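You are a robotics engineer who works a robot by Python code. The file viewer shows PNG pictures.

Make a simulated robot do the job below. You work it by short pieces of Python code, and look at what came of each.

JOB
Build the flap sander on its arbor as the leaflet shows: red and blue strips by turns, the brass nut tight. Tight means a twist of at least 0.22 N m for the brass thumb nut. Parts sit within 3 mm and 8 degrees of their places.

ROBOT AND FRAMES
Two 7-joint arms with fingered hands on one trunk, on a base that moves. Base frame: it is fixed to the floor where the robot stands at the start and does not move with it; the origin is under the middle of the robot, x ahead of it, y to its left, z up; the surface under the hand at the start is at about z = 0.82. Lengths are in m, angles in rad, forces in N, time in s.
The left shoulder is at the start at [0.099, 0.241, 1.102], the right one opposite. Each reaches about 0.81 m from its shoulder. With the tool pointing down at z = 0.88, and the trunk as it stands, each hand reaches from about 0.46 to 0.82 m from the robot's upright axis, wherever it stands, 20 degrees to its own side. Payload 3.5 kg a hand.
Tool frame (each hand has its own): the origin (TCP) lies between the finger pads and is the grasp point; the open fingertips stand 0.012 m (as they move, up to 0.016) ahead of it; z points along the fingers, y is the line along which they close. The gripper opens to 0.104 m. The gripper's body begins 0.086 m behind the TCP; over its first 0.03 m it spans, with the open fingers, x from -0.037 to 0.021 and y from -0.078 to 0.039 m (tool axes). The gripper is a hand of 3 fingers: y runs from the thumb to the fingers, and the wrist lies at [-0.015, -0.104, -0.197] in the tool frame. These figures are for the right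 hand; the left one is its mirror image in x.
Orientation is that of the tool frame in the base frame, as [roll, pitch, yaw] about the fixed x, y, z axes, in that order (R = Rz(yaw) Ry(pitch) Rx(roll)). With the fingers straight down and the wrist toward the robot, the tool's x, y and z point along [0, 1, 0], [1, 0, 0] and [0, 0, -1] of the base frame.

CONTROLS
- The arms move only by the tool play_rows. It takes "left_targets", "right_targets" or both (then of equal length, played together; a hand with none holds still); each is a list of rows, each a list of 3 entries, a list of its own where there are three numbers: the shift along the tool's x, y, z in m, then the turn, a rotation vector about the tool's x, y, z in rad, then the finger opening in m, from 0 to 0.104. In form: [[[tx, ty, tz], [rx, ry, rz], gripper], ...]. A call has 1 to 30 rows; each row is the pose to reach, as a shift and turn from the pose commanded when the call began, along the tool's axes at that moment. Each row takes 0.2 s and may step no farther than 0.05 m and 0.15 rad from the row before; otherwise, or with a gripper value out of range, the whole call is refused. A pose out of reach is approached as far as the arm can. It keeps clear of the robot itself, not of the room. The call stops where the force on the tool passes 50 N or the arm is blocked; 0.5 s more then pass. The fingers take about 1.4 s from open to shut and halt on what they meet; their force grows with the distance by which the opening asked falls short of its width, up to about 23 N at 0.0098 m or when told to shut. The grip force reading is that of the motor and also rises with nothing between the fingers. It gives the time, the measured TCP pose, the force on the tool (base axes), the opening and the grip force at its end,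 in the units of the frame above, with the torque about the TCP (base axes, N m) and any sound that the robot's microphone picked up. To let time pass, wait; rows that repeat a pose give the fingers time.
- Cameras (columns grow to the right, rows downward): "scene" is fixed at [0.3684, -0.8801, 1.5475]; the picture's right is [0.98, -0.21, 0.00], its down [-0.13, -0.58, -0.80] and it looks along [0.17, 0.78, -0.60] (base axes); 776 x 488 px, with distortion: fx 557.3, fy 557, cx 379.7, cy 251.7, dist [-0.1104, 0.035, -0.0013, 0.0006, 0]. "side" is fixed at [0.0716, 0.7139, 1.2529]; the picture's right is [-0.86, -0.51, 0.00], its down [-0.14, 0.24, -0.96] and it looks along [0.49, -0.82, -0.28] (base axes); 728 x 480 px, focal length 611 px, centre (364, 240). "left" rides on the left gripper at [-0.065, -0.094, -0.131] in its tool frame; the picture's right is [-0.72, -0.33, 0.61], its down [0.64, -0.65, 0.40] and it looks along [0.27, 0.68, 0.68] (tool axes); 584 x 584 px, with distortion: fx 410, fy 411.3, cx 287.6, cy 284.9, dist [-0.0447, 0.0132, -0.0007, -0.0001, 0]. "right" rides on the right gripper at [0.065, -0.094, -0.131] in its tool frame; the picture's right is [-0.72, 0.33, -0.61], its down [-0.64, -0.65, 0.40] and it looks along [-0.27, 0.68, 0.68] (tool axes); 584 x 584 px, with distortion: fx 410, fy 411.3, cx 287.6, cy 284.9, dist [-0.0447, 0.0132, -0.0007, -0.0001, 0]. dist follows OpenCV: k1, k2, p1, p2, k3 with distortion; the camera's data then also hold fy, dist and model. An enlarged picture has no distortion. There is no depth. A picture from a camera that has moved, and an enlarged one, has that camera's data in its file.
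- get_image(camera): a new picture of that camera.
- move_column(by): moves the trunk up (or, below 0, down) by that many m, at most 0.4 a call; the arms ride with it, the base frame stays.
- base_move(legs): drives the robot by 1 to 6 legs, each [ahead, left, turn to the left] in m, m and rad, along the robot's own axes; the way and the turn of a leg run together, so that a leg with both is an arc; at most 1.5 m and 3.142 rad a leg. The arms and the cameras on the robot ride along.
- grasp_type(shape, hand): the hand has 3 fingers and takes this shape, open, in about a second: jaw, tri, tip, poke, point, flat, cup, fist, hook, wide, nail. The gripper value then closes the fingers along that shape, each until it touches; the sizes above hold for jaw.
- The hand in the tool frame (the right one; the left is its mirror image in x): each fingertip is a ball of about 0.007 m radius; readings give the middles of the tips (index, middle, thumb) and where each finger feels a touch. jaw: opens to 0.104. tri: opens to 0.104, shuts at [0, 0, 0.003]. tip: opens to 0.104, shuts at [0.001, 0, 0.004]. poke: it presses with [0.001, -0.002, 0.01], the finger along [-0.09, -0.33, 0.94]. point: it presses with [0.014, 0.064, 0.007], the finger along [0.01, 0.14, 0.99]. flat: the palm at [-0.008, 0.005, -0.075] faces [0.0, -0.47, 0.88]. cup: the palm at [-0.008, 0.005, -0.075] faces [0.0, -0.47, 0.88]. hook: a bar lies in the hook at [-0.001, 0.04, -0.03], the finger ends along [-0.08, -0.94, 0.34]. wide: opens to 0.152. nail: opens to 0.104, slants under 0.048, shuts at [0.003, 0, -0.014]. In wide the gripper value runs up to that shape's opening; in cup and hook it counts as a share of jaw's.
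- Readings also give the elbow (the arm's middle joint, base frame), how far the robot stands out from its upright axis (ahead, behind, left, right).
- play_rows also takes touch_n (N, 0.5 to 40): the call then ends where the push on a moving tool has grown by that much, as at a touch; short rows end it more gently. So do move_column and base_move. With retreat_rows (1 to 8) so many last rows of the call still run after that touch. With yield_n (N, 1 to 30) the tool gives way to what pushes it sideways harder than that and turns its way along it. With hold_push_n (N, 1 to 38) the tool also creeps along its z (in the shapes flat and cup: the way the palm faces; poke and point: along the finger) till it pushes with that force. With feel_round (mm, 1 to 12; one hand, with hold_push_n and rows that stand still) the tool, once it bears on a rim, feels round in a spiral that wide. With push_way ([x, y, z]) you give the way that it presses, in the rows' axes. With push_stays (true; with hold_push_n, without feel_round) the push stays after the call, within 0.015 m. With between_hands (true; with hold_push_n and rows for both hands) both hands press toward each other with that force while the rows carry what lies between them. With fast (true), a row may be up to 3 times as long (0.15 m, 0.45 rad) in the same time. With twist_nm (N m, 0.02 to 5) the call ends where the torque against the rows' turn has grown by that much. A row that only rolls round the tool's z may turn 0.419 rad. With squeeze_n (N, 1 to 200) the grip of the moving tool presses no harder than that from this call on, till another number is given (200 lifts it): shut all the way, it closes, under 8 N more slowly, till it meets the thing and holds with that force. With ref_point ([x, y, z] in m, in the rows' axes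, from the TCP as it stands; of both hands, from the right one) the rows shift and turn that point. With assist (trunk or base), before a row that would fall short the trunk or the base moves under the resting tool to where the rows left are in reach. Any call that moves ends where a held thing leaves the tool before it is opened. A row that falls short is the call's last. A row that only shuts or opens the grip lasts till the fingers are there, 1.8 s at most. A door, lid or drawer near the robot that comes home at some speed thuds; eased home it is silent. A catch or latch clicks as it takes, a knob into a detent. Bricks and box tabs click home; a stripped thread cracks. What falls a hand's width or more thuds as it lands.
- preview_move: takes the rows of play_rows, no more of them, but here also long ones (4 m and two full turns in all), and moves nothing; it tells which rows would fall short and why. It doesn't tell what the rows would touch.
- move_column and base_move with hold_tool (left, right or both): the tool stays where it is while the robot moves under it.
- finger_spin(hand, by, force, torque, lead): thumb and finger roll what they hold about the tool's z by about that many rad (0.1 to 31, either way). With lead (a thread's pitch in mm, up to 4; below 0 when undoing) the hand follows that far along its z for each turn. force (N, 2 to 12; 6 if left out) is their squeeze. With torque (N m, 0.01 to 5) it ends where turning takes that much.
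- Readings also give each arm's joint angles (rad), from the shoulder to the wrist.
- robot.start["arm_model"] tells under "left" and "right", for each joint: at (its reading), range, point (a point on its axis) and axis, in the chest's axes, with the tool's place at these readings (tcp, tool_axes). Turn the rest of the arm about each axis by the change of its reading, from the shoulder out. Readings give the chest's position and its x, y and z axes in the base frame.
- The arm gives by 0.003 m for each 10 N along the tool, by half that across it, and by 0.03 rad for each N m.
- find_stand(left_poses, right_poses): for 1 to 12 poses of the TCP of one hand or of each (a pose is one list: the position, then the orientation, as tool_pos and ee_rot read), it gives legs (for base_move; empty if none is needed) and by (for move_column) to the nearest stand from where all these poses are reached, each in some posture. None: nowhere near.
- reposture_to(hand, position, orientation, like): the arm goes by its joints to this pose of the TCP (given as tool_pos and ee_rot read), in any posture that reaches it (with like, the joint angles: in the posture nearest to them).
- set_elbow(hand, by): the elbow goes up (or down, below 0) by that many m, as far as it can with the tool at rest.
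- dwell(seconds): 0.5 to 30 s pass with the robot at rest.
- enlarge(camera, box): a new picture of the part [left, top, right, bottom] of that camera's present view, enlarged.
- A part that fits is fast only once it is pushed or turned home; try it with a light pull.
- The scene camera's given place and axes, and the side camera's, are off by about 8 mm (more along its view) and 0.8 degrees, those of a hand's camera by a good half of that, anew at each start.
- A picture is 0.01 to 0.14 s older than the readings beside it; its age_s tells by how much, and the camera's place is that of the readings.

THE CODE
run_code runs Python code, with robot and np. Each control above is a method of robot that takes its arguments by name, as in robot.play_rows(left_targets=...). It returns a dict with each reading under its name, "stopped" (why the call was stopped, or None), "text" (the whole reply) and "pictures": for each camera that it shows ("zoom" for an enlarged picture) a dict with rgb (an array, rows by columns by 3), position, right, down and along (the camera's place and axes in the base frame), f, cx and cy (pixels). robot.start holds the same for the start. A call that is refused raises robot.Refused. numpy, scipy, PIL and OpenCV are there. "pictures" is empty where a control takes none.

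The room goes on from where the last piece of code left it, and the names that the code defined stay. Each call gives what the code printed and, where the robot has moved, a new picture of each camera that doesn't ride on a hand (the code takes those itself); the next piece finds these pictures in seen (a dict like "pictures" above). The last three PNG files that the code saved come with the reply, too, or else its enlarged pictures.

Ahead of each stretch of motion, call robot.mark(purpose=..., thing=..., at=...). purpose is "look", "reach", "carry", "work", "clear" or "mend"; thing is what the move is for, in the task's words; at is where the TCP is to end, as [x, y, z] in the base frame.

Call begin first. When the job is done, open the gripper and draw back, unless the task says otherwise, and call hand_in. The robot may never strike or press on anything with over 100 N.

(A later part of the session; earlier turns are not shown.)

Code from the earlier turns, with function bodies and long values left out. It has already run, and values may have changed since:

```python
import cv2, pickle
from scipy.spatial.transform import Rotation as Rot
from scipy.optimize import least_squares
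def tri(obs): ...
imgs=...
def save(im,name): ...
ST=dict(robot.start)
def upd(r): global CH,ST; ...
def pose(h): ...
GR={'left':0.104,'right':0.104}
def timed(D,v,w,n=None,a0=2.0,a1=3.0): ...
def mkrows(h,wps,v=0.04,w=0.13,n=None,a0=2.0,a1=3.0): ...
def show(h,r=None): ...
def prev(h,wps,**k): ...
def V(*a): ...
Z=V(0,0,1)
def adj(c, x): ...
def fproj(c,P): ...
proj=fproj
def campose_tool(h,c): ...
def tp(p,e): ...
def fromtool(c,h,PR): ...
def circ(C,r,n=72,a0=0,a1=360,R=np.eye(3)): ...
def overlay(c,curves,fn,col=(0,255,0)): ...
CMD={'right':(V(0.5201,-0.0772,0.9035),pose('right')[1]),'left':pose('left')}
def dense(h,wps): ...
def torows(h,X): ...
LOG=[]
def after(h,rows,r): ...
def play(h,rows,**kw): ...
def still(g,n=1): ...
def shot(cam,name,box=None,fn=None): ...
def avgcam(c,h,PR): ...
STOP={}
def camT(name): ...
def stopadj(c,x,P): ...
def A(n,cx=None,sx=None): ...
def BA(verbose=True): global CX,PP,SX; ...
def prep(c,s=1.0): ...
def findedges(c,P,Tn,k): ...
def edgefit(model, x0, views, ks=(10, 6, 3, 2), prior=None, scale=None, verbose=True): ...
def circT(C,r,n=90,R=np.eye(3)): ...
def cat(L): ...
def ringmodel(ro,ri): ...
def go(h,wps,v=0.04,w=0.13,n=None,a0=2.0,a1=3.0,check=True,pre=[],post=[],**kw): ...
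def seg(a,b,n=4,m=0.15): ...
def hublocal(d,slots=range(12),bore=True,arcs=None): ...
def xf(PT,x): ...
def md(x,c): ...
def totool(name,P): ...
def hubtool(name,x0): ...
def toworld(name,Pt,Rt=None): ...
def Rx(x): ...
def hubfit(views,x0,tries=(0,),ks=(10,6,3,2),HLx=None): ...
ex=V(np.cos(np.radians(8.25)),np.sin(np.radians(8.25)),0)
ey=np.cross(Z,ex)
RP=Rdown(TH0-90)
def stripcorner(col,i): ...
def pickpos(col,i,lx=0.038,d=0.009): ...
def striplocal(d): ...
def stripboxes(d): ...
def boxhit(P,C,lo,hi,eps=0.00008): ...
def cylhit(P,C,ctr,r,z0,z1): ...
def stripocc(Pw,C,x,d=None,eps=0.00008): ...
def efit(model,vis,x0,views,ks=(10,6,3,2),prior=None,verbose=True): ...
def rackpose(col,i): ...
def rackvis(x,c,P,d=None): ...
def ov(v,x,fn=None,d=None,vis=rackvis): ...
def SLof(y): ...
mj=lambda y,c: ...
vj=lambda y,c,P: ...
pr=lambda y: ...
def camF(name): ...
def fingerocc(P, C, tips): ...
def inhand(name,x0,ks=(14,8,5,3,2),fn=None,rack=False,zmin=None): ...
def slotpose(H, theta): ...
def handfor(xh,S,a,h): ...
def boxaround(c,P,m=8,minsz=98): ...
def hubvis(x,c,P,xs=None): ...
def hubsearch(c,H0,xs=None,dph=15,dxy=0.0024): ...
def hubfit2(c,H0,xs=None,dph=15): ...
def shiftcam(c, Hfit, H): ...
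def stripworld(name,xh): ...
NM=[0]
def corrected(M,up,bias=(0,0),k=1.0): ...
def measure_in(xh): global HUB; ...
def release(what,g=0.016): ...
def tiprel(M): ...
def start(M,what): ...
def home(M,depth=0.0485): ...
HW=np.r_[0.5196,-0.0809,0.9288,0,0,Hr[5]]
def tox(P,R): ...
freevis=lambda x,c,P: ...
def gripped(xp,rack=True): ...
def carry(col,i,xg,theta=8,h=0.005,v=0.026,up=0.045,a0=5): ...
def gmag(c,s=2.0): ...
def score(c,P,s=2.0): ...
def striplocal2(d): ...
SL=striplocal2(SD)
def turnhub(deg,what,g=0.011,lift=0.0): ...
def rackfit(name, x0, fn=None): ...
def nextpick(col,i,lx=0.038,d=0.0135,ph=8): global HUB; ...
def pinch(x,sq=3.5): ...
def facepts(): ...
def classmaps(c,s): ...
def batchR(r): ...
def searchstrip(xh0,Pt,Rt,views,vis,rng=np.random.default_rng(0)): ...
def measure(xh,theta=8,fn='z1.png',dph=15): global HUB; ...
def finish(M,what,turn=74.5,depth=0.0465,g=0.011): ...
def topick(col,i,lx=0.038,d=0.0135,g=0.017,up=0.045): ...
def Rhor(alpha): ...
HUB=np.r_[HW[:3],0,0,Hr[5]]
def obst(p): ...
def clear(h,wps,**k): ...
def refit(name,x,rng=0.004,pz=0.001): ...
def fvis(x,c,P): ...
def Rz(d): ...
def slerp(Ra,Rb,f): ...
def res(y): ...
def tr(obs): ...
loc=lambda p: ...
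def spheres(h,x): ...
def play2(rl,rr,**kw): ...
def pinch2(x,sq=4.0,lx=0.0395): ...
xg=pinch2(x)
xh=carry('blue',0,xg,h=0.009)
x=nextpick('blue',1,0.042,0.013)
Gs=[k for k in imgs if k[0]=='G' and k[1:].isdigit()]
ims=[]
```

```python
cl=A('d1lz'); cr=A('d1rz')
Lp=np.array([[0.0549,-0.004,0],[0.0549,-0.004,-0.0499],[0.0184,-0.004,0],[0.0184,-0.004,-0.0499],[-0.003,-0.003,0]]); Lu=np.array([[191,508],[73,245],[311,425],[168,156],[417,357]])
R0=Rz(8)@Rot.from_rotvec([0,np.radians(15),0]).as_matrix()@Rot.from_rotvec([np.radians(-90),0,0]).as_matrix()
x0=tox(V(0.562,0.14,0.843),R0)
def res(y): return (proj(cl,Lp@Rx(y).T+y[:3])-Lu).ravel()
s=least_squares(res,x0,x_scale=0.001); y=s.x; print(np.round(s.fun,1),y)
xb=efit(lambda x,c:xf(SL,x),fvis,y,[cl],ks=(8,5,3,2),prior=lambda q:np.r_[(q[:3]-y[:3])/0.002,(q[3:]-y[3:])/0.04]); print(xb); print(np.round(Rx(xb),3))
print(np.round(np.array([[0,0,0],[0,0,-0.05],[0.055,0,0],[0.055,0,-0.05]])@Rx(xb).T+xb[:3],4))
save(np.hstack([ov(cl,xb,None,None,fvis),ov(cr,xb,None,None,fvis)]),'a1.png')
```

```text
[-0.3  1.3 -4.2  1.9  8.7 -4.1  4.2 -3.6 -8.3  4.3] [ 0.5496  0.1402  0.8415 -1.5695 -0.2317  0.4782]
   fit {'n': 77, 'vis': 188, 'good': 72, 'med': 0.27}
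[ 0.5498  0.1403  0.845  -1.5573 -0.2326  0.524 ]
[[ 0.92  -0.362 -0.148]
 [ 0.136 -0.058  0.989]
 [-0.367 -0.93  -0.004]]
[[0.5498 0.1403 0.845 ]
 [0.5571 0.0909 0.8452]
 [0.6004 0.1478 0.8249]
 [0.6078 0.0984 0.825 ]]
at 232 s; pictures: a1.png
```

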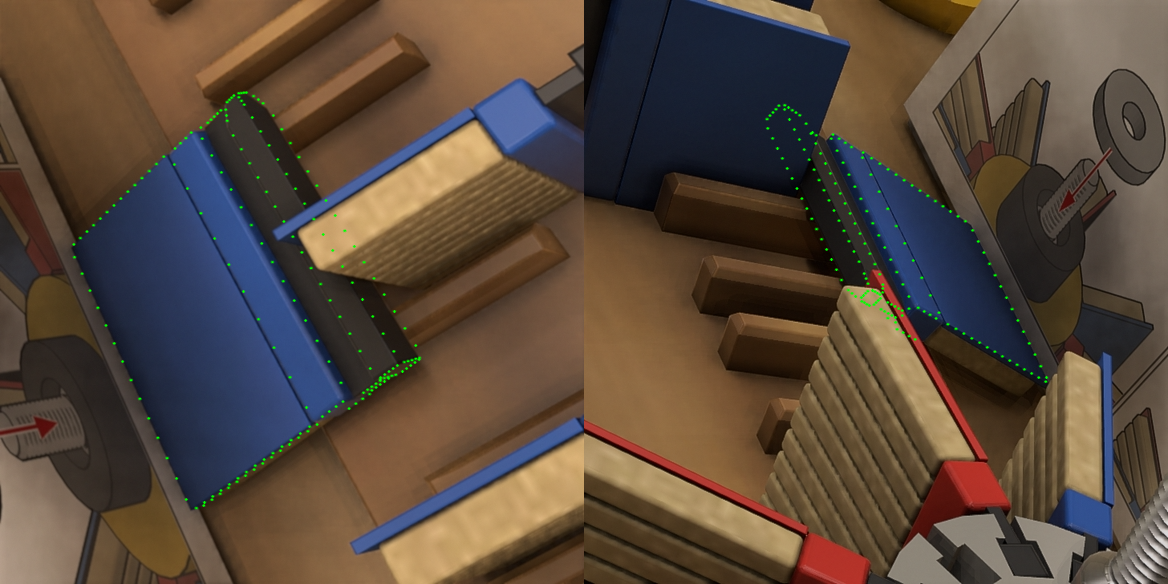

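```python
Lp=np.array([[0.0184,-0.004,0],[0.0184,-0.004,-0.0499],[-0.003,-0.003,0],[0.0092,-0.00385,-0.0499],[0.0092,-0.00385,0]]); Lu=np.array([[311,425],[168,156],[413,354],[203,131],[351,398]])
Rq=np.array([[0.0184,-0.004,0],[0.0184,-0.004,-0.0499]]); Ru=np.array([[280,150],[358,325]])
def res(y): return np.r_[(proj(cl,Lp@Rx(y).T+y[:3])-Lu).ravel(),(proj(cr,Rq@Rx(y).T+y[:3])-Ru).ravel()]
s=least_squares(res,xb,x_scale=0.001); y=s.x; print(np.round(s.fun,1),y)
def v2(x,c,P): return fvis(x,c,P)&(((P-x[:3])@Rx(x))[:,0]<0.042)
xb=efit(lambda x,c:xf(SL,x),v2,y,[cl],ks=(8,5,3,2),prior=lambda q:np.r_[(q[:3]-y[:3])/0.001,(q[3:]-y[3:])/0.04]); print(xb); print(np.round(Rx(xb),3))
print(np.round(np.array([[0,0,0],[0,0,-0.05],[0.055,-0.003,0],[0.055,-0.003,-0.05]])@Rx(xb).T+xb[:3],4))
save(np.hstack([ov(cl,xb,None,None,fvis),ov(cr,xb,None,None,fvis)]),'a1.png')
shot('right','d1rz2',[120,30,180,90],'a2.png'); shot('side','d1s2',[230,335,320,395],'a3.png')
```

```text
[-0.6 -1.7 -0.5 -0.3 -0.8  5.3 -0.9 -1.5  1.7 -1.8 -3.1 -2.1  2.   2.7] [ 0.5502  0.1402  0.8403 -1.5106 -0.2383  0.2544]
   fit {'n': 32, 'vis': 159, 'good': 28, 'med': 0.37}
[ 0.5502  0.1401  0.8404 -1.5342 -0.248   0.2947]
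[[ 0.978 -0.135 -0.16 ]
 [ 0.16  -0.005  0.987]
 [-0.134 -0.991  0.017]]
[[0.5502 0.1401 0.8404]
 [0.5582 0.0907 0.8396]
 [0.6044 0.1489 0.836 ]
 [0.6124 0.0995 0.8352]]
at 232 s; pictures: a1.png, a2.png, a3.png
```

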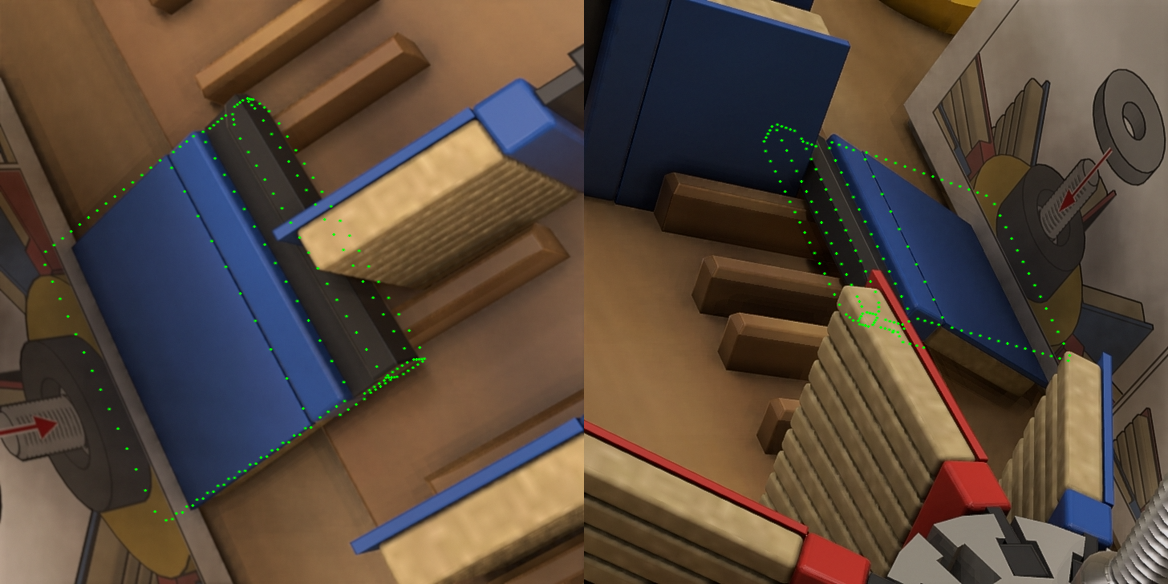

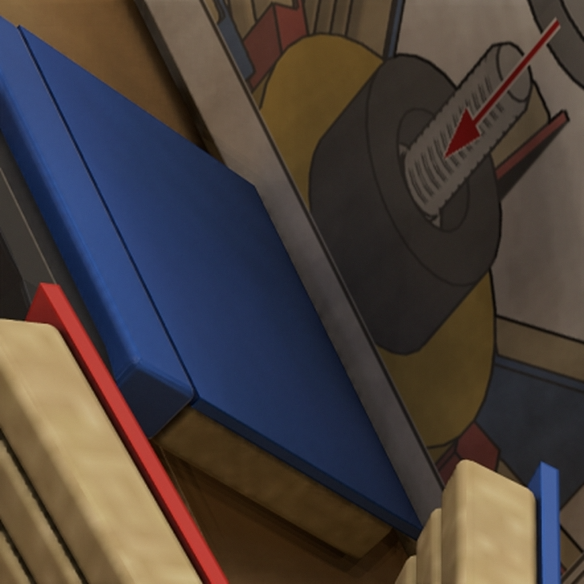

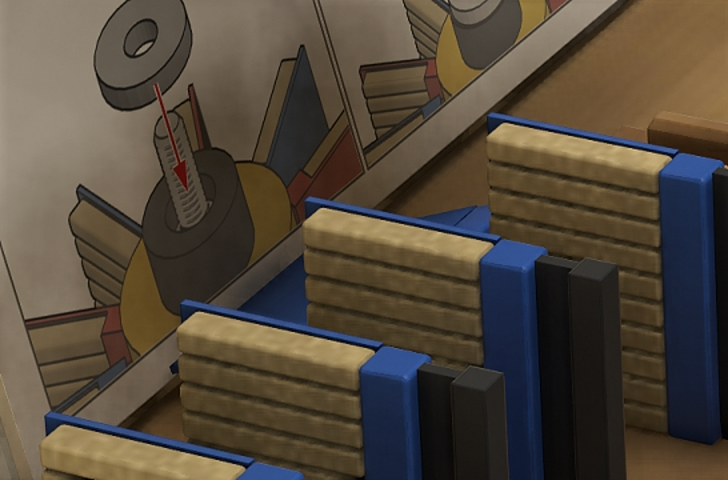

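```python
for nm,a,b in (('spine top',(311,425),(280,150)),('spine bot',(168,156),(358,325)),('outer top',(191,508),(385,222)),('outer bot',(73,245),(462,385)),('standing corner',(275,233),(265,43))):
    print(nm,tri([(cl,np.array(a,float)),(cr,np.array(b,float))]))
print(stripcorner('blue',2))
```

```text
spine top (array([0.5692, 0.1432, 0.8421]), [array([-2.1,  0.2]), array([-1.6, -0.2])])
spine bot (array([0.5761, 0.094 , 0.8409]), [array([ 0.8, -0.1]), array([0.7, 0. ])])
outer top (array([0.6014, 0.1477, 0.8293]), [array([-0.3,  0. ]), array([-0.2, -0. ])])
outer bot (array([0.6084, 0.0984, 0.8284]), [array([ 0.1, -0. ]), array([ 0.1, -0. ])])
standing corner (array([0.549 , 0.1222, 0.8797]), [array([-0.6,  0.1]), array([-0.5, -0.1])])
[0.5622 0.1248 0.8787]
at 232 s; pictures: none, as the robot has not moved
```

```python
xb=np.array([0.5498,0.1403,0.845,-1.5573,-0.2326,0.524])
print(ex,ey)
c=A('d1l')
for i in (2,3):
    x0=np.r_[stripcorner('blue',i)-0.055*ex+0.0029*ey+(-0.013*ex if i==2 else 0),0,0,np.radians(8.25)]
    b=boxaround(c,xf(SL,x0)[0],12); b=np.array(b); 
    if b[3]>584: b[[1,3]]-=b[3]-584
    if b[2]>584: b[[0,2]]-=b[2]-584
    shot('left','d1b%d'%i,b); cz=A('d1b%d'%i)
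    xx=efit(lambda x,c:xf(SL,x),rackvis,x0,[cz],ks=(20,14,8,5,3,2),prior=lambda q:np.r_[(q[:2]-x0[:2])/0.004,(q[2]-x0[2])/0.0003,(q[3:]-x0[3:])/0.02])
    print(i,xx,np.round(1000*np.array([(xx-x0)[:3]@ex,(xx-x0)[:3]@ey]),1),np.degrees(xx[3:])); ov(cz,xx,'a%d.png'%i)
```

```text
[0.9897 0.1435 0.    ] [-0.1435  0.9897  0.    ]
   fit {'n': 47, 'vis': 139, 'good': 46, 'med': 0.2}
2 [ 0.4941  0.1178  0.8786  0.0079 -0.0087  0.1395] [-0.4 -0. ] [ 0.4506 -0.4968  7.995 ]
   fit {'n': 52, 'vis': 146, 'good': 50, 'med': 0.11}
3 [0.5018 0.1569 0.8787 0.0016 0.0029 0.144 ] [-0.2  0.4] [0.0939 0.1655 8.2503]
at 232 s; pictures: a2.png, a3.png
```

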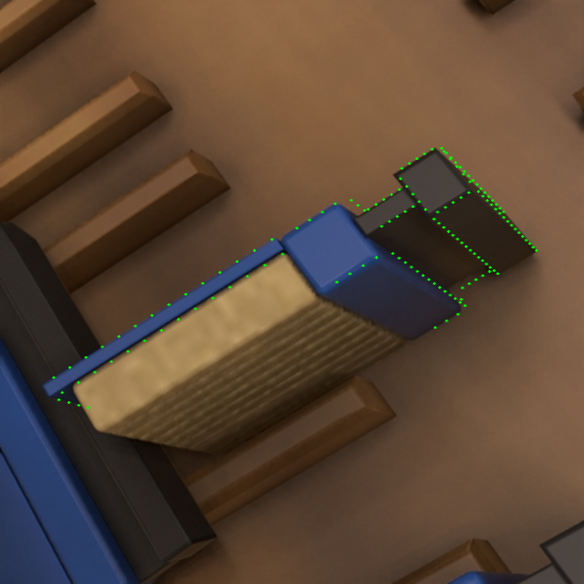

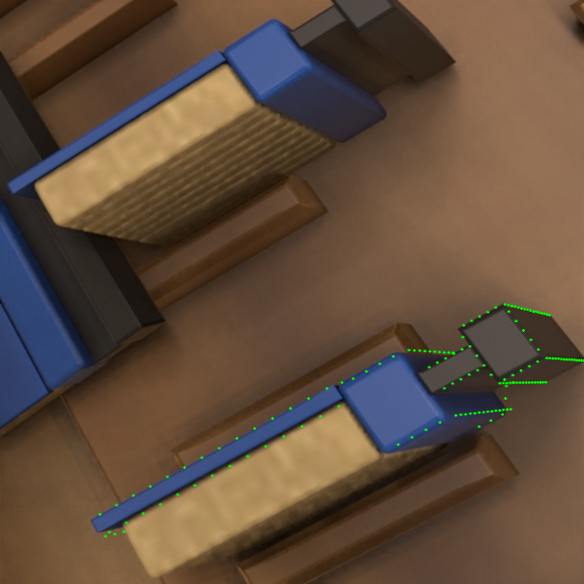

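```python
def look_pick(lx=0.040,ph=8):
    global HUB
    NM[0]+=1; n='P%d'%NM[0]
    shot('left',n+'l',[230,250,430,450]); shot('right',n+'r',[105,85,245,225]); STOP[n+'r']=('r',67.3); shot('right',n+'w',[30,10,330,310]); STOP[n+'w']=('r',67.3)
    x,im=rackfit(n+'l',np.r_[-lx,0.0005,0.8787-pose('left')[0][2]*0.5-CMD['left'][0][2]*0.5+0.0001,0,0,0])
    H=hubfit2(A(n+'r'),np.r_[0.5202,-0.0812,0.9287,0,0,np.radians(ph)]); HUB=np.r_[HW[:3],0,0,H[5]]; print('   hub',H[:3],np.degrees(HUB[5]))
    save(np.hstack([im,imgs[n+'w'][1]['rgb']]),'z2.png'); return x
print(ST['left_tool_pos'],CMD['left'][0])
T=pickpos('blue',2,0.040-0.0134,0.0135)+0.0003*ey
robot.mark(purpose='reach',thing='blue strip 3',at=T.tolist())
go('left',[(T+0.075*Z+V(0.003,-0.008,0),RP,0.017),(T+0.035*Z,RP),(T,RP)],v=0.028,a0=2,a1=5)
print(ST['left_fingertips'],ST.get('left_touch'))
x=look_pick()
```

```text
[0.5548, 0.0835, 0.9599] [0.5548 0.0835 0.9599]
left t 233.6 P [0.5328 0.125  0.8676] psi -81.98 z [-0.0039 -0.0011 -1.    ] F [-0.1, -0.1, 0.2] M [-0.03, 0.0, 0.03] w 0.0151 gf 0.1 stop: None
   read-cmd mm [-0.9  1.1 -1.1] mrad [-1.2  3.9 -4. ] sound []
[[-0.0053, 0.0147, 0.0042], [0.011, 0.0153, 0.0036], [0.0002, -0.0156, 0.0031]] None
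   fit {'n': 80, 'vis': 134, 'good': 78, 'med': 0.17}
   in hand mm [-39.47  -0.88  10.71] deg [-0.12 -0.3   0.15]
   fit {'n': 269, 'vis': 305, 'good': 269, 'med': 0.11}
   hub [ 0.52   -0.0807  0.9288] 8.09584470928014
at 234 s; pictures: scene, side, z2.png
```

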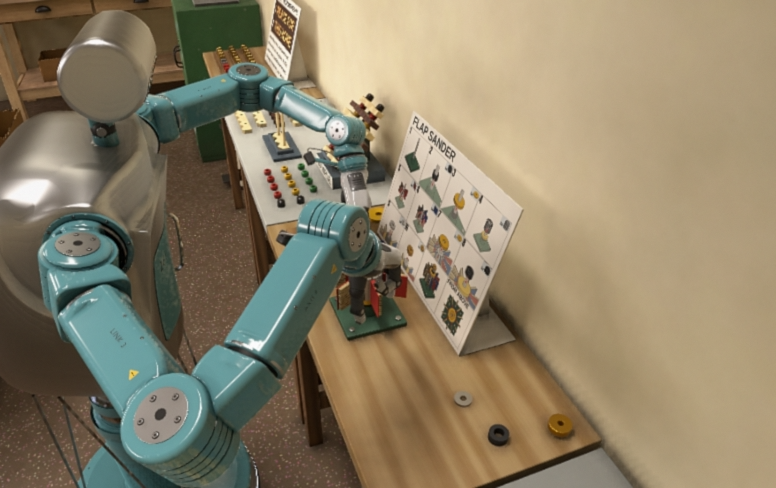

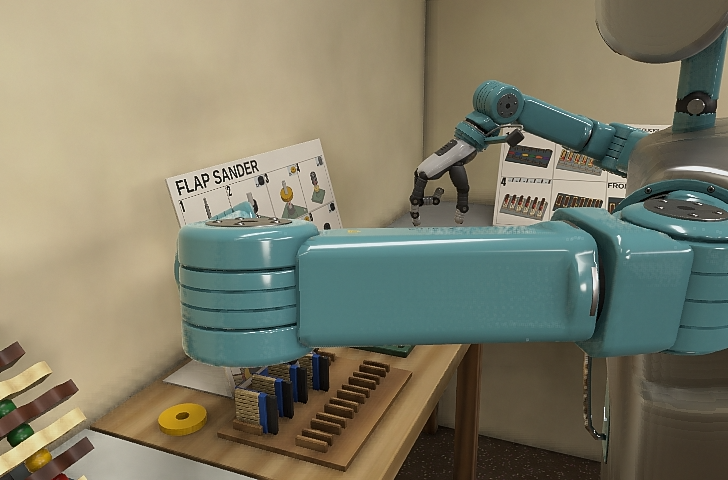

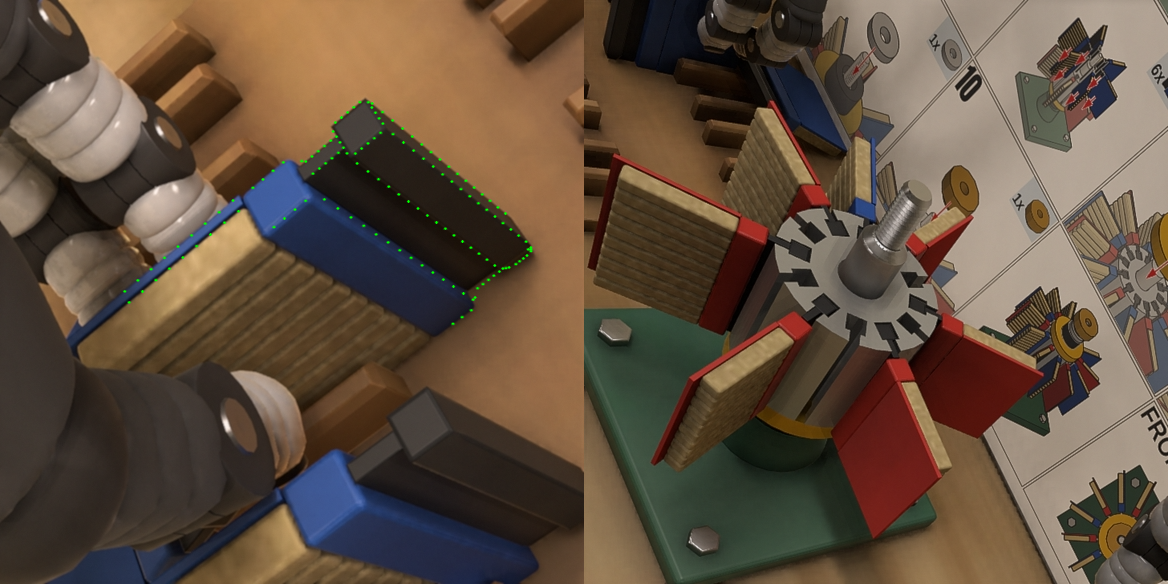

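```python
def gap():
    t=np.array(ST['left_fingertips']); return (t[0,1]*0.62+t[1,1]*0.38)-t[2,1]
def rep(): print('   gap %.1f'%(1000*gap()),ST['left_fingertips'],ST.get('left_touch'))
dy=np.clip(x[1]+0.038*x[5]-0.0003,-0.0025,0.0025)
play('left',[[[0,-dy,0],[0,0,0],0.0]]*3,squeeze_n=4); rep()
shot('left','S1',[230,250,430,450])
play('left',still(0.0,3)); rep()
shot('left','S2',[230,250,430,450])
x0=x.copy(); x0[1]=-0.0015; x0[3:]=np.radians([0.5,0,2.5])
_,i1=rackfit('S1',x0); xg,i2=rackfit('S2',x0); save(np.hstack([i1,i2]),'z3.png')
```

```text
left t 234.7 P [0.5344 0.1239 0.868 ] psi -81.98 z [-0.0039 -0.0011 -1.    ] F [-0.9, 0.0, 0.1] M [-0.02, 0.01, 0.01] w 0.0027 gf 3.8 stop: None
   read-cmd mm [ 0.6  1.  -0.7] mrad [-1.2  3.9 -4. ] sound []
   gap 20.8 [[-0.0062, 0.0098, 0.0037], [0.0113, 0.0076, 0.0038], [-0.0004, -0.0118, 0.0026]] [[-0.0072, 0.0032, 0.0044], [0.0111, 0.0013, 0.0044], [0.0008, -0.0049, 0.0027]]
left t 235.5 P [0.5345 0.1239 0.8681] psi -81.98 z [-0.0039 -0.0011 -1.    ] F [0.1, 0.5, 0.3] M [0.03, 0.0, 0.02] w 0.0016 gf 3.8 stop: None
   read-cmd mm [ 0.7  1.  -0.6] mrad [-1.2  3.9 -4. ] sound []
   gap 20.8 [[-0.0062, 0.0098, 0.0037], [0.0113, 0.0076, 0.0038], [-0.0004, -0.0118, 0.0026]] [[-0.0074, 0.0027, 0.0045], [0.0107, 0.0014, 0.0051], [0.0003, -0.005, 0.0031]]
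   fit {'n': 78, 'vis': 132, 'good': 78, 'med': 0.17}
   in hand mm [-39.3   -0.41  10.63] deg [-0.34 -0.44  3.74]
   fit {'n': 80, 'vis': 132, 'good': 80, 'med': 0.13}
   in hand mm [-39.28  -0.59  10.69] deg [-0.87 -0.34  4.38]
at 236 s; pictures: scene, side, z3.png
```

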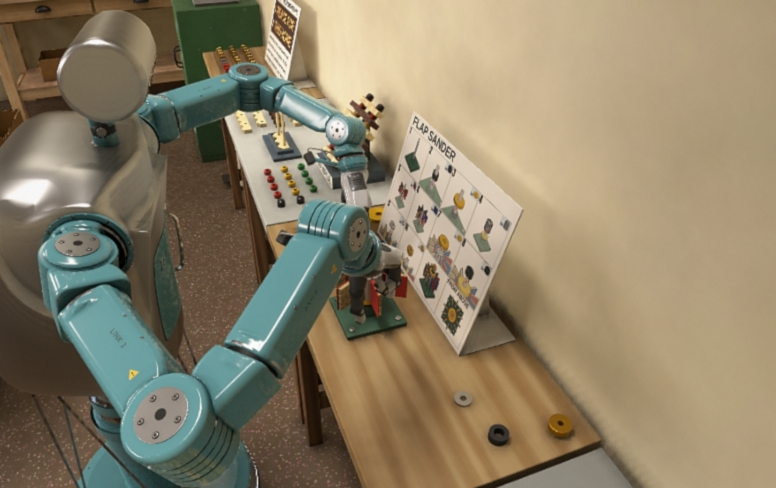

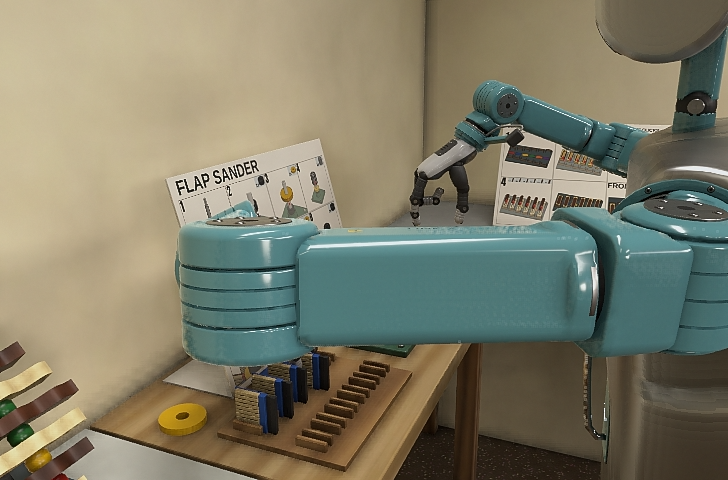

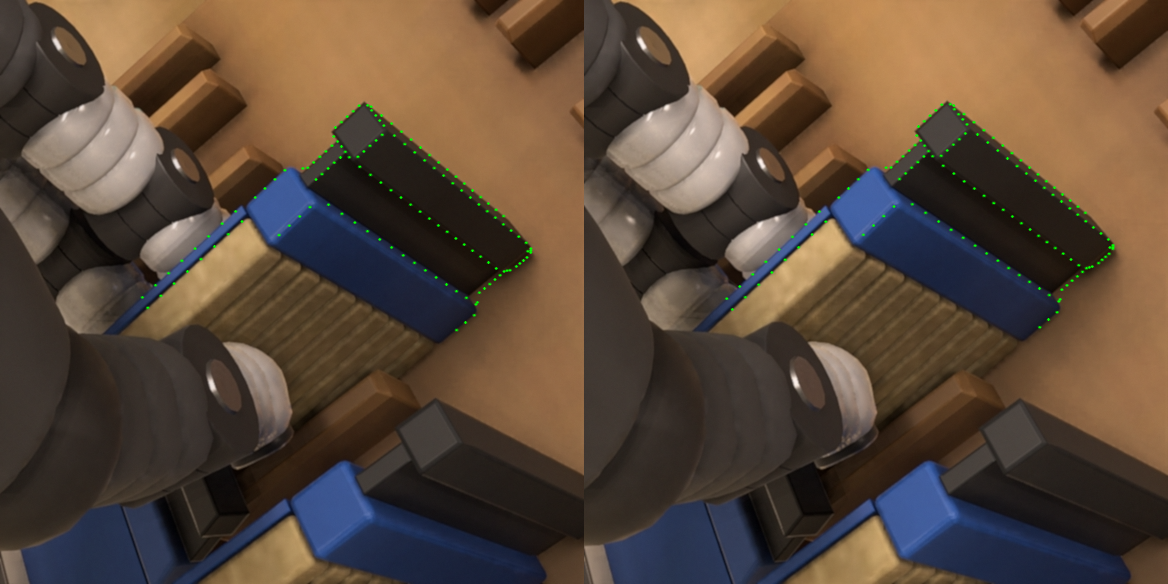

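```python
xg[2]-=0.0002; xg[3:]=0.6*xg[3:]+0.4*np.radians([1.3,-0.7,3.3])
xh=carry('blue',2,xg,h=0.006,v=0.02,a0=6); M=measure(xh,dph=3)
```

```text
left t 238.6 P [0.5653 0.0509 0.9941] psi -84.96 z [-0.0082  0.0019 -1.    ] F [0.1, 0.1, -0.1] M [-0.04, 0.02, 0.01] w 0.0005 gf 4.2 stop: stopped in row 14 (left hand): the held thing left the tool; the commanded pose is now the measured one
   read-cmd mm [0. 0. 0.] mrad [0. 0. 0.] sound ['heard: thud']
   [[-0.0058, 0.0066, 0.0026], [0.0104, 0.0038, 0.0036], [0.0004, -0.0051, 0.0025]] None
Traceback (most recent call last):
  File "code139", line 2, in <module>
    xh=carry('blue',2,xg,h=0.006,v=0.02,a0=6); M=measure(xh,dph=3)
  File "code78", line 10, in carry
    assert not r['stopped'], r['stopped']
           ^^^^^^^^^^^^^^^^
AssertionError: stopped in row 14 (left hand): the held thing left the tool; the commanded pose is now the measured one
at 239 s; pictures: scene, side
```

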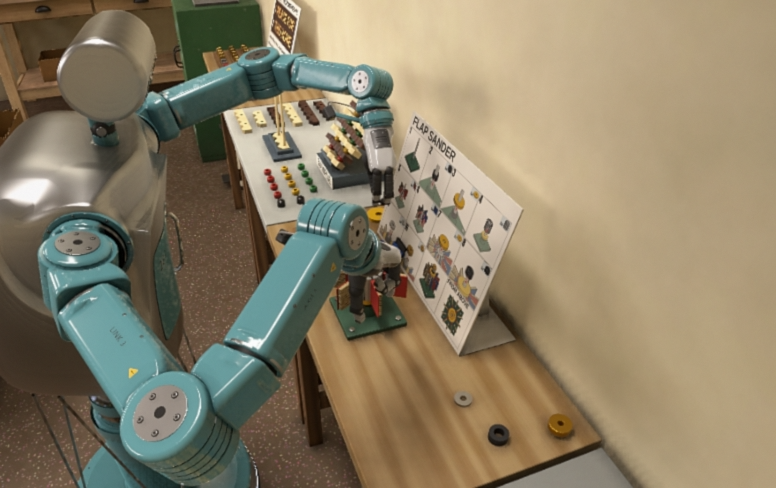

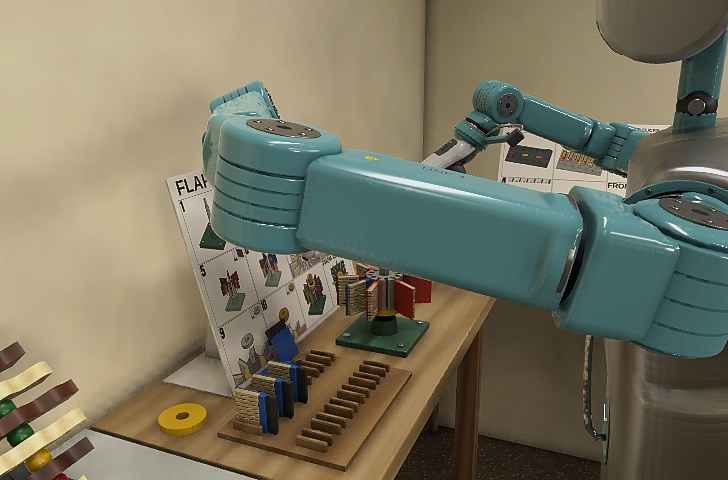

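```python
shot('left','d2l',None,'a1.png'); shot('right','d2r',[60,0,200,140],'a2.png'); shot('side','d2s',[225,305,345,425],'a3.png')
```

```text
at 239 s; pictures: a1.png, a2.png, a3.png
```

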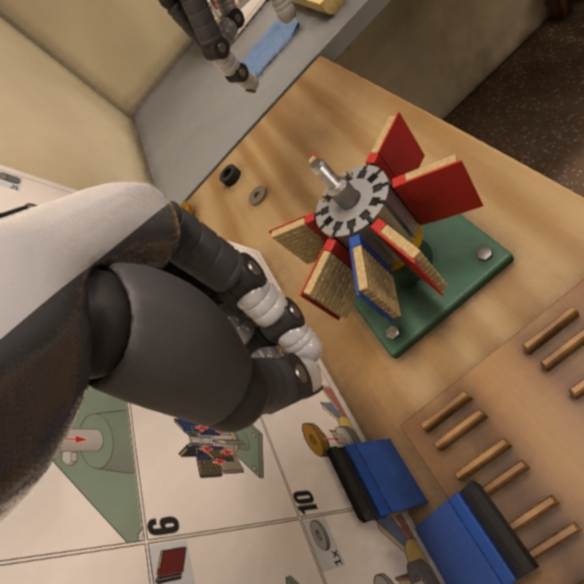

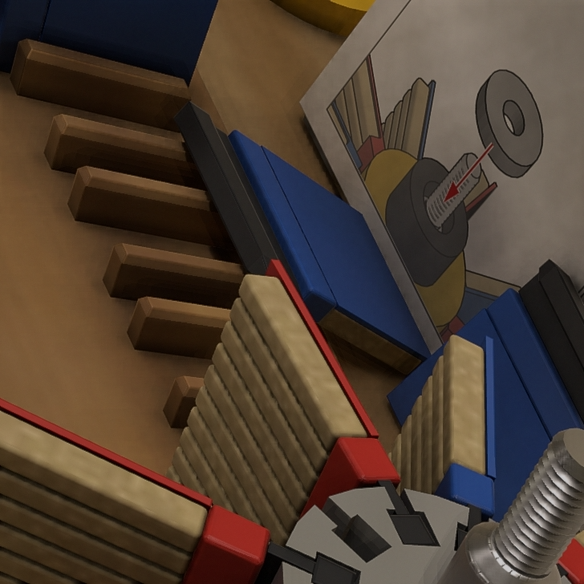

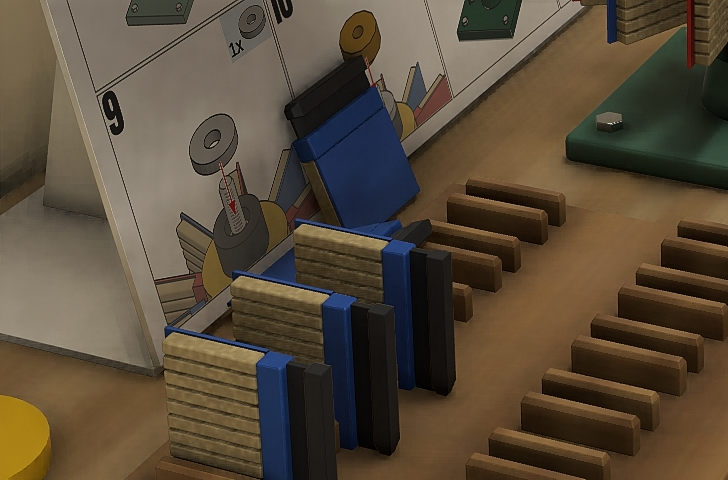

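```python
T=pickpos('blue',3,0.0315,0.016)+0.0001*ey
robot.mark(purpose='reach',thing='blue strip 4',at=T.tolist())
go('left',[(T+0.09*Z+V(0.003,-0.012,0),RP,0.015),(T+0.04*Z,RP),(T,RP)],v=0.03,a0=2,a1=6)
print(ST['left_fingertips'],ST.get('left_touch'))
x=look_pick(0.031)
```

```text
left t 241.2 P [0.5333 0.1595 0.8669] psi -81.69 z [-0.0009 -0.0007 -1.    ] F [-0.2, -0.2, -0.7] M [0.01, 0.04, 0.05] w 0.0144 gf 0.0 stop: None
   read-cmd mm [ 0.1 -1.6  0.7] mrad [-0.7  0.9  1. ] sound []
[[-0.0057, 0.0139, 0.0045], [0.0111, 0.0145, 0.0042], [-0.0008, -0.0154, 0.0027]] None
   fit {'n': 74, 'vis': 126, 'good': 71, 'med': 0.2}
   in hand mm [-31.45   3.83  12.21] deg [-0.5  -0.3   0.66]
   fit {'n': 259, 'vis': 307, 'good': 259, 'med': 0.1}
   hub [ 0.5196 -0.0809  0.9296] 8.13147404938126
at 241 s; pictures: scene, side, z2.png
```

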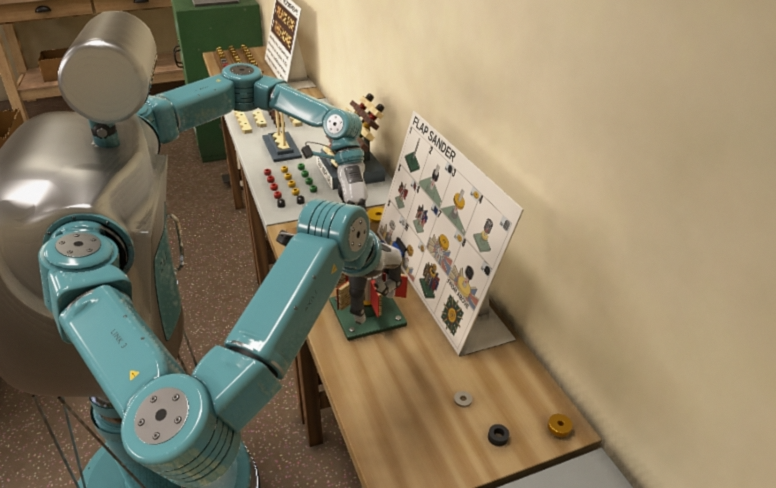

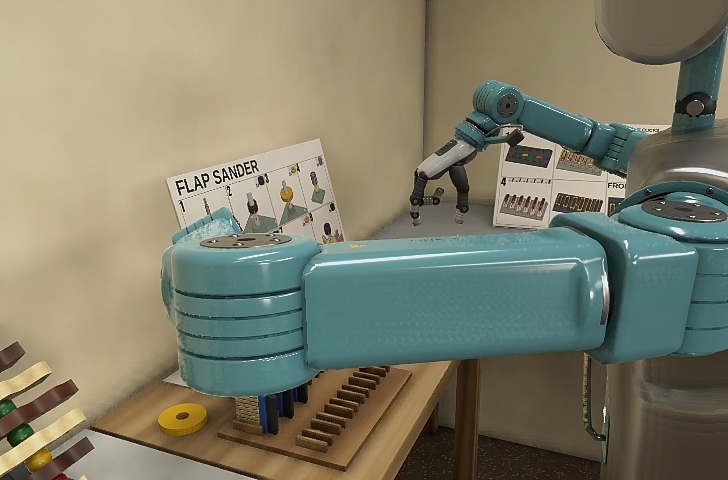

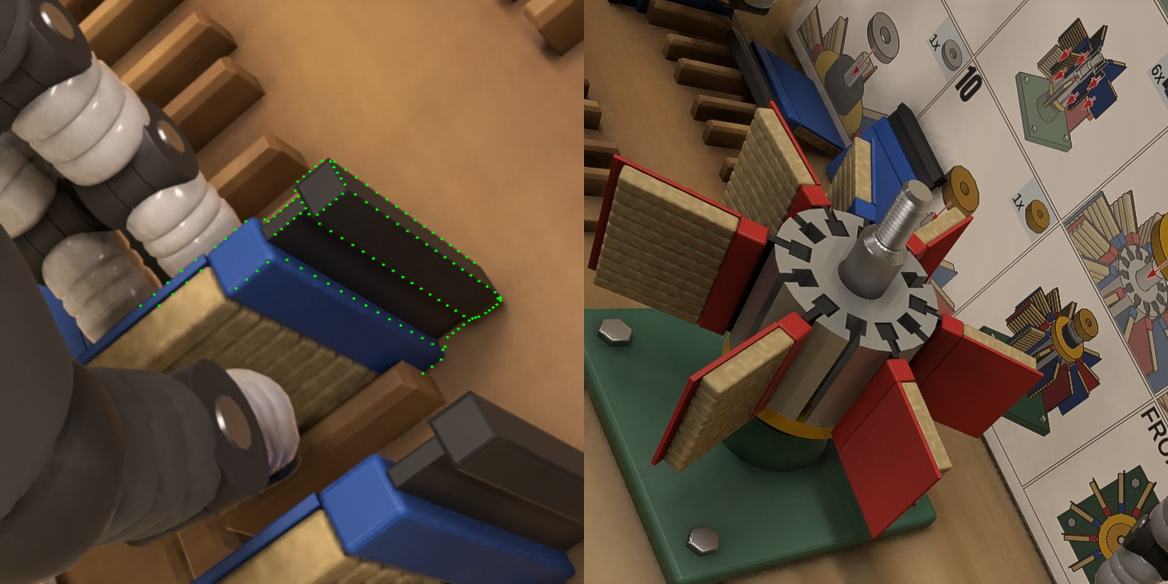

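```python
CMD['left']=(CMD['left'][0]+0.00205*ex-0.0032*ey+0.0018*Z,CMD['left'][1])
def pinch3(x,sq=3.0,lx=0.031,zt=None):
    dy=float(np.clip(x[1]+lx*x[5]-0.0003,-0.0045,0.0045)); dx=float(np.clip(lx+x[0],-0.003,0.003))
    if abs(dx)<0.0012: dx=0.0
    s=[dx,-dy,0]
    play('left',([[s,[0,0,0],GR['left']]] if dx or abs(dy)>0.0015 else [])+[[s,[0,0,0],0.0]]*3,squeeze_n=sq); rep()
    if ST['left_gripper_force']<0.6*sq: play('left',still(0.0,2)); rep()
    t=ST.get('left_touch'); assert t and t[2] is not None and t[0] is not None and t[1] is not None
    x0=x.copy(); x0[0]-=dx; x0[1]=-0.0005; x0[3:]=np.radians([0.5,0,1.5])
    NM[0]+=1; n='G%d'%NM[0]; shot('left',n,[230,250,430,450]); xg,_=rackfit(n,x0,'z3.png')
    xg[2]-=0.0002; xg[3:]=0.7*xg[3:]+0.3*np.radians([0.5,-0.2,2.0]); return xg
xg=pinch3(x)
```

```text
left t 242.6 P [0.534  0.1637 0.8673] psi -81.69 z [-0.0009 -0.0007 -1.    ] F [-0.2, 0.1, 0.5] M [-0.02, -0.04, -0.05] w 0.0031 gf 2.4 stop: None
   read-cmd mm [-1.1  1.7 -0.7] mrad [-0.7  0.9  1. ] sound []
   gap 19.0 [[-0.0068, 0.0086, 0.0039], [0.0107, 0.0106, 0.0042], [-0.0002, -0.0096, 0.0028]] [[-0.0061, 0.0042, 0.0048], [0.011, 0.0038, 0.0054], [-0.0001, -0.0042, 0.0029]]
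   fit {'n': 64, 'vis': 126, 'good': 64, 'med': 0.2}
   in hand mm [-31.08   2.02  12.1 ] deg [-1.63  0.06  0.25]
at 243 s; pictures: scene, side, z3.png
```

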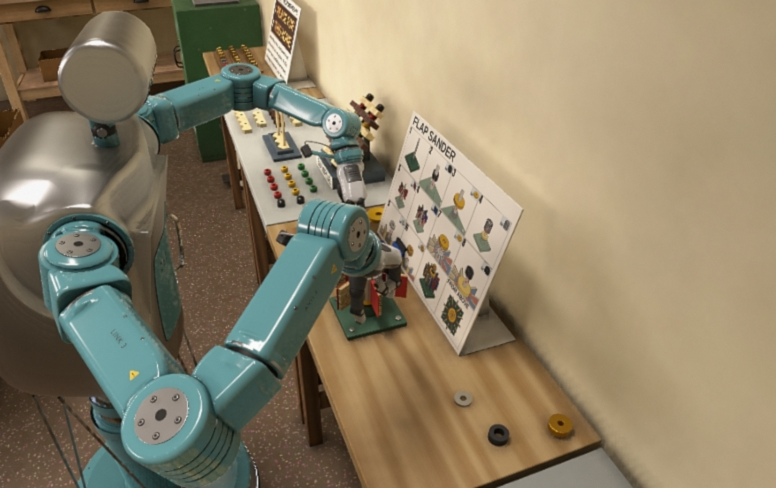

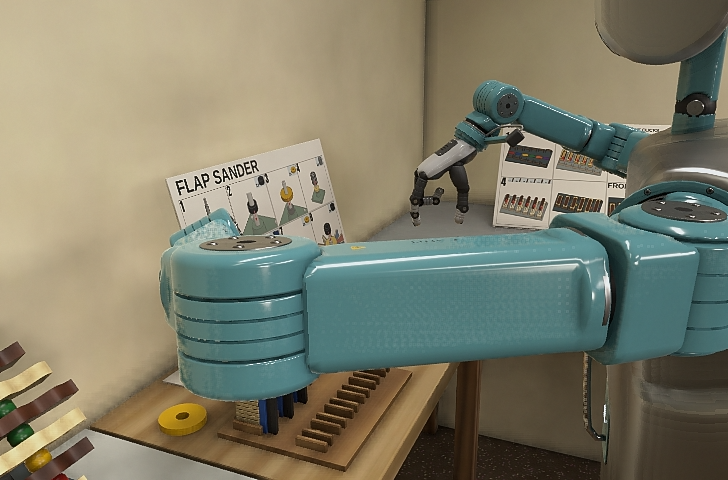

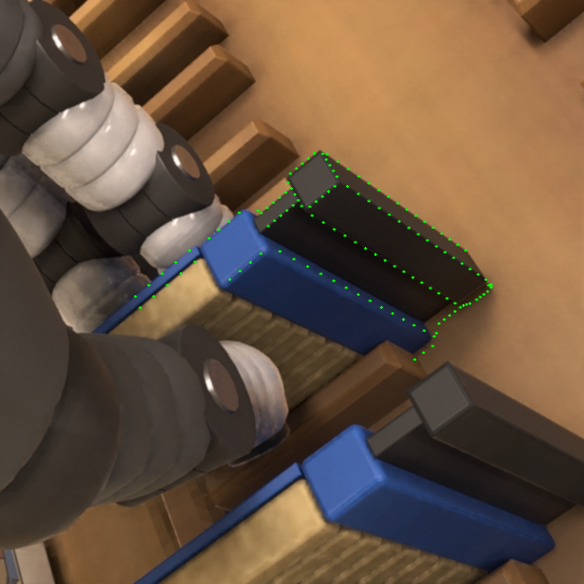

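```python
P,R=CMD['left']; robot.mark(purpose='carry',thing='blue strip 4',at=(P+0.022*Z).tolist())
play('left',[[[0,0,-h],[0,0,0],0.0] for h in (0.002,0.007,0.014,0.022)]); rep()
shot('left','L1',[230,250,430,450]); x1,im=inhand('L1',xg,fn='z3.png')
```

```text
left t 243.8 P [0.5315 0.1638 0.8876] psi -81.69 z [-0.0009 -0.0007 -1.    ] F [0.4, 0.4, -0.2] M [0.01, 0.01, 0.0] w 0.0035 gf 2.9 stop: None
   read-cmd mm [-3.6  1.8 -2.4] mrad [-0.7  0.9  1. ] sound []
   gap 20.0 [[-0.0068, 0.0086, 0.0039], [0.011, 0.009, 0.004], [0.0003, -0.0112, 0.003]] [[-0.0066, 0.0025, 0.0046], [0.0119, 0.0029, 0.0047], [-0.0007, -0.0049, 0.0029]]
   fit {'n': 59, 'vis': 127, 'good': 59, 'med': 0.21}
   in hand mm [-30.5    1.39  12.18] deg [-1.39  1.09  0.71]
at 244 s; pictures: scene, side, z3.png
```

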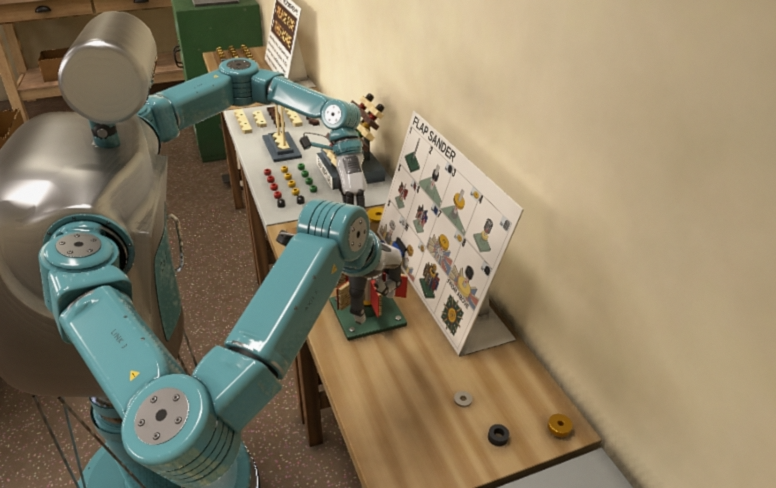

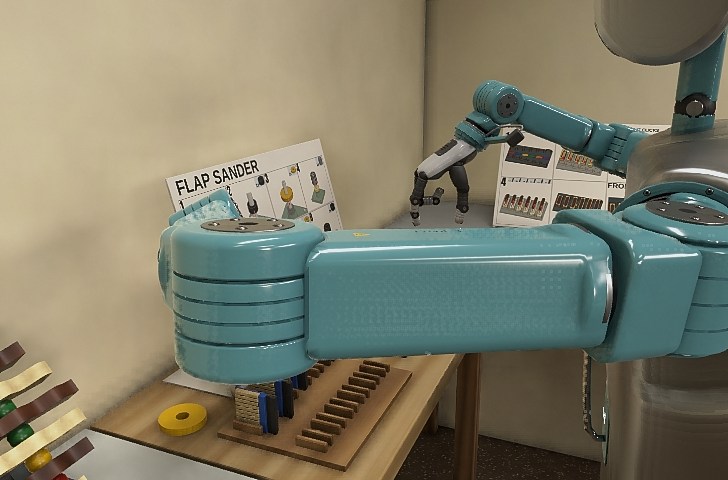

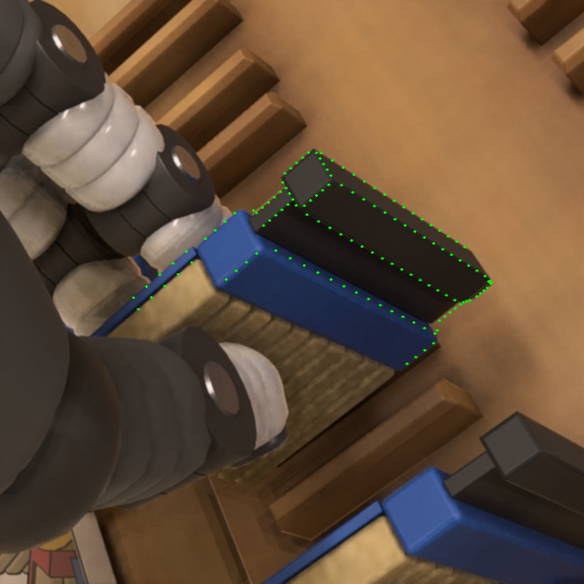

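```python
xg=x1.copy(); xg[3:]=0.7*xg[3:]+0.3*np.radians([0,0.5,1.5]); xg[1]-=0.0004
xh=carry('blue',3,xg,h=0.006,v=0.026,up=0.03,a0=4); M=measure(xh,dph=3)
```

```text
left t 247.7 P [ 0.5722 -0.0729  0.9723] psi -82.65 z [ 0.0151  0.0157 -0.9998] F [0.6, -0.2, 0.4] M [0.01, 0.0, 0.01] w 0.0035 gf 3.0 stop: None
   read-cmd mm [-0.4  1.6 -3.2] mrad [-3.3 -1.5  2.6] sound []
   [[-0.0068, 0.0086, 0.0039], [0.011, 0.009, 0.004], [0.0003, -0.0112, 0.003]] [[-0.0067, 0.0034, 0.0033], [0.011, 0.0034, 0.0054], [-0.0001, -0.0054, 0.0032]]
   fit {'n': 264, 'vis': 301, 'good': 264, 'med': 0.07}
   fit {'n': 182, 'vis': 298, 'good': 182, 'med': 0.31}
   stereo {'n': 152, 'vis': 306, 'good': 150, 'med': 0.15} tries 1 hub phase 8.14
   TIP [1.82 1.26 5.13] ROT [ 0.5   0.53 -0.47] in hand [-30.    0.3  11. ] [-0.3  1.5  0.4] hub in cmd [519.7 -82.3 931. ]
at 248 s; pictures: scene, side, z1.png
```

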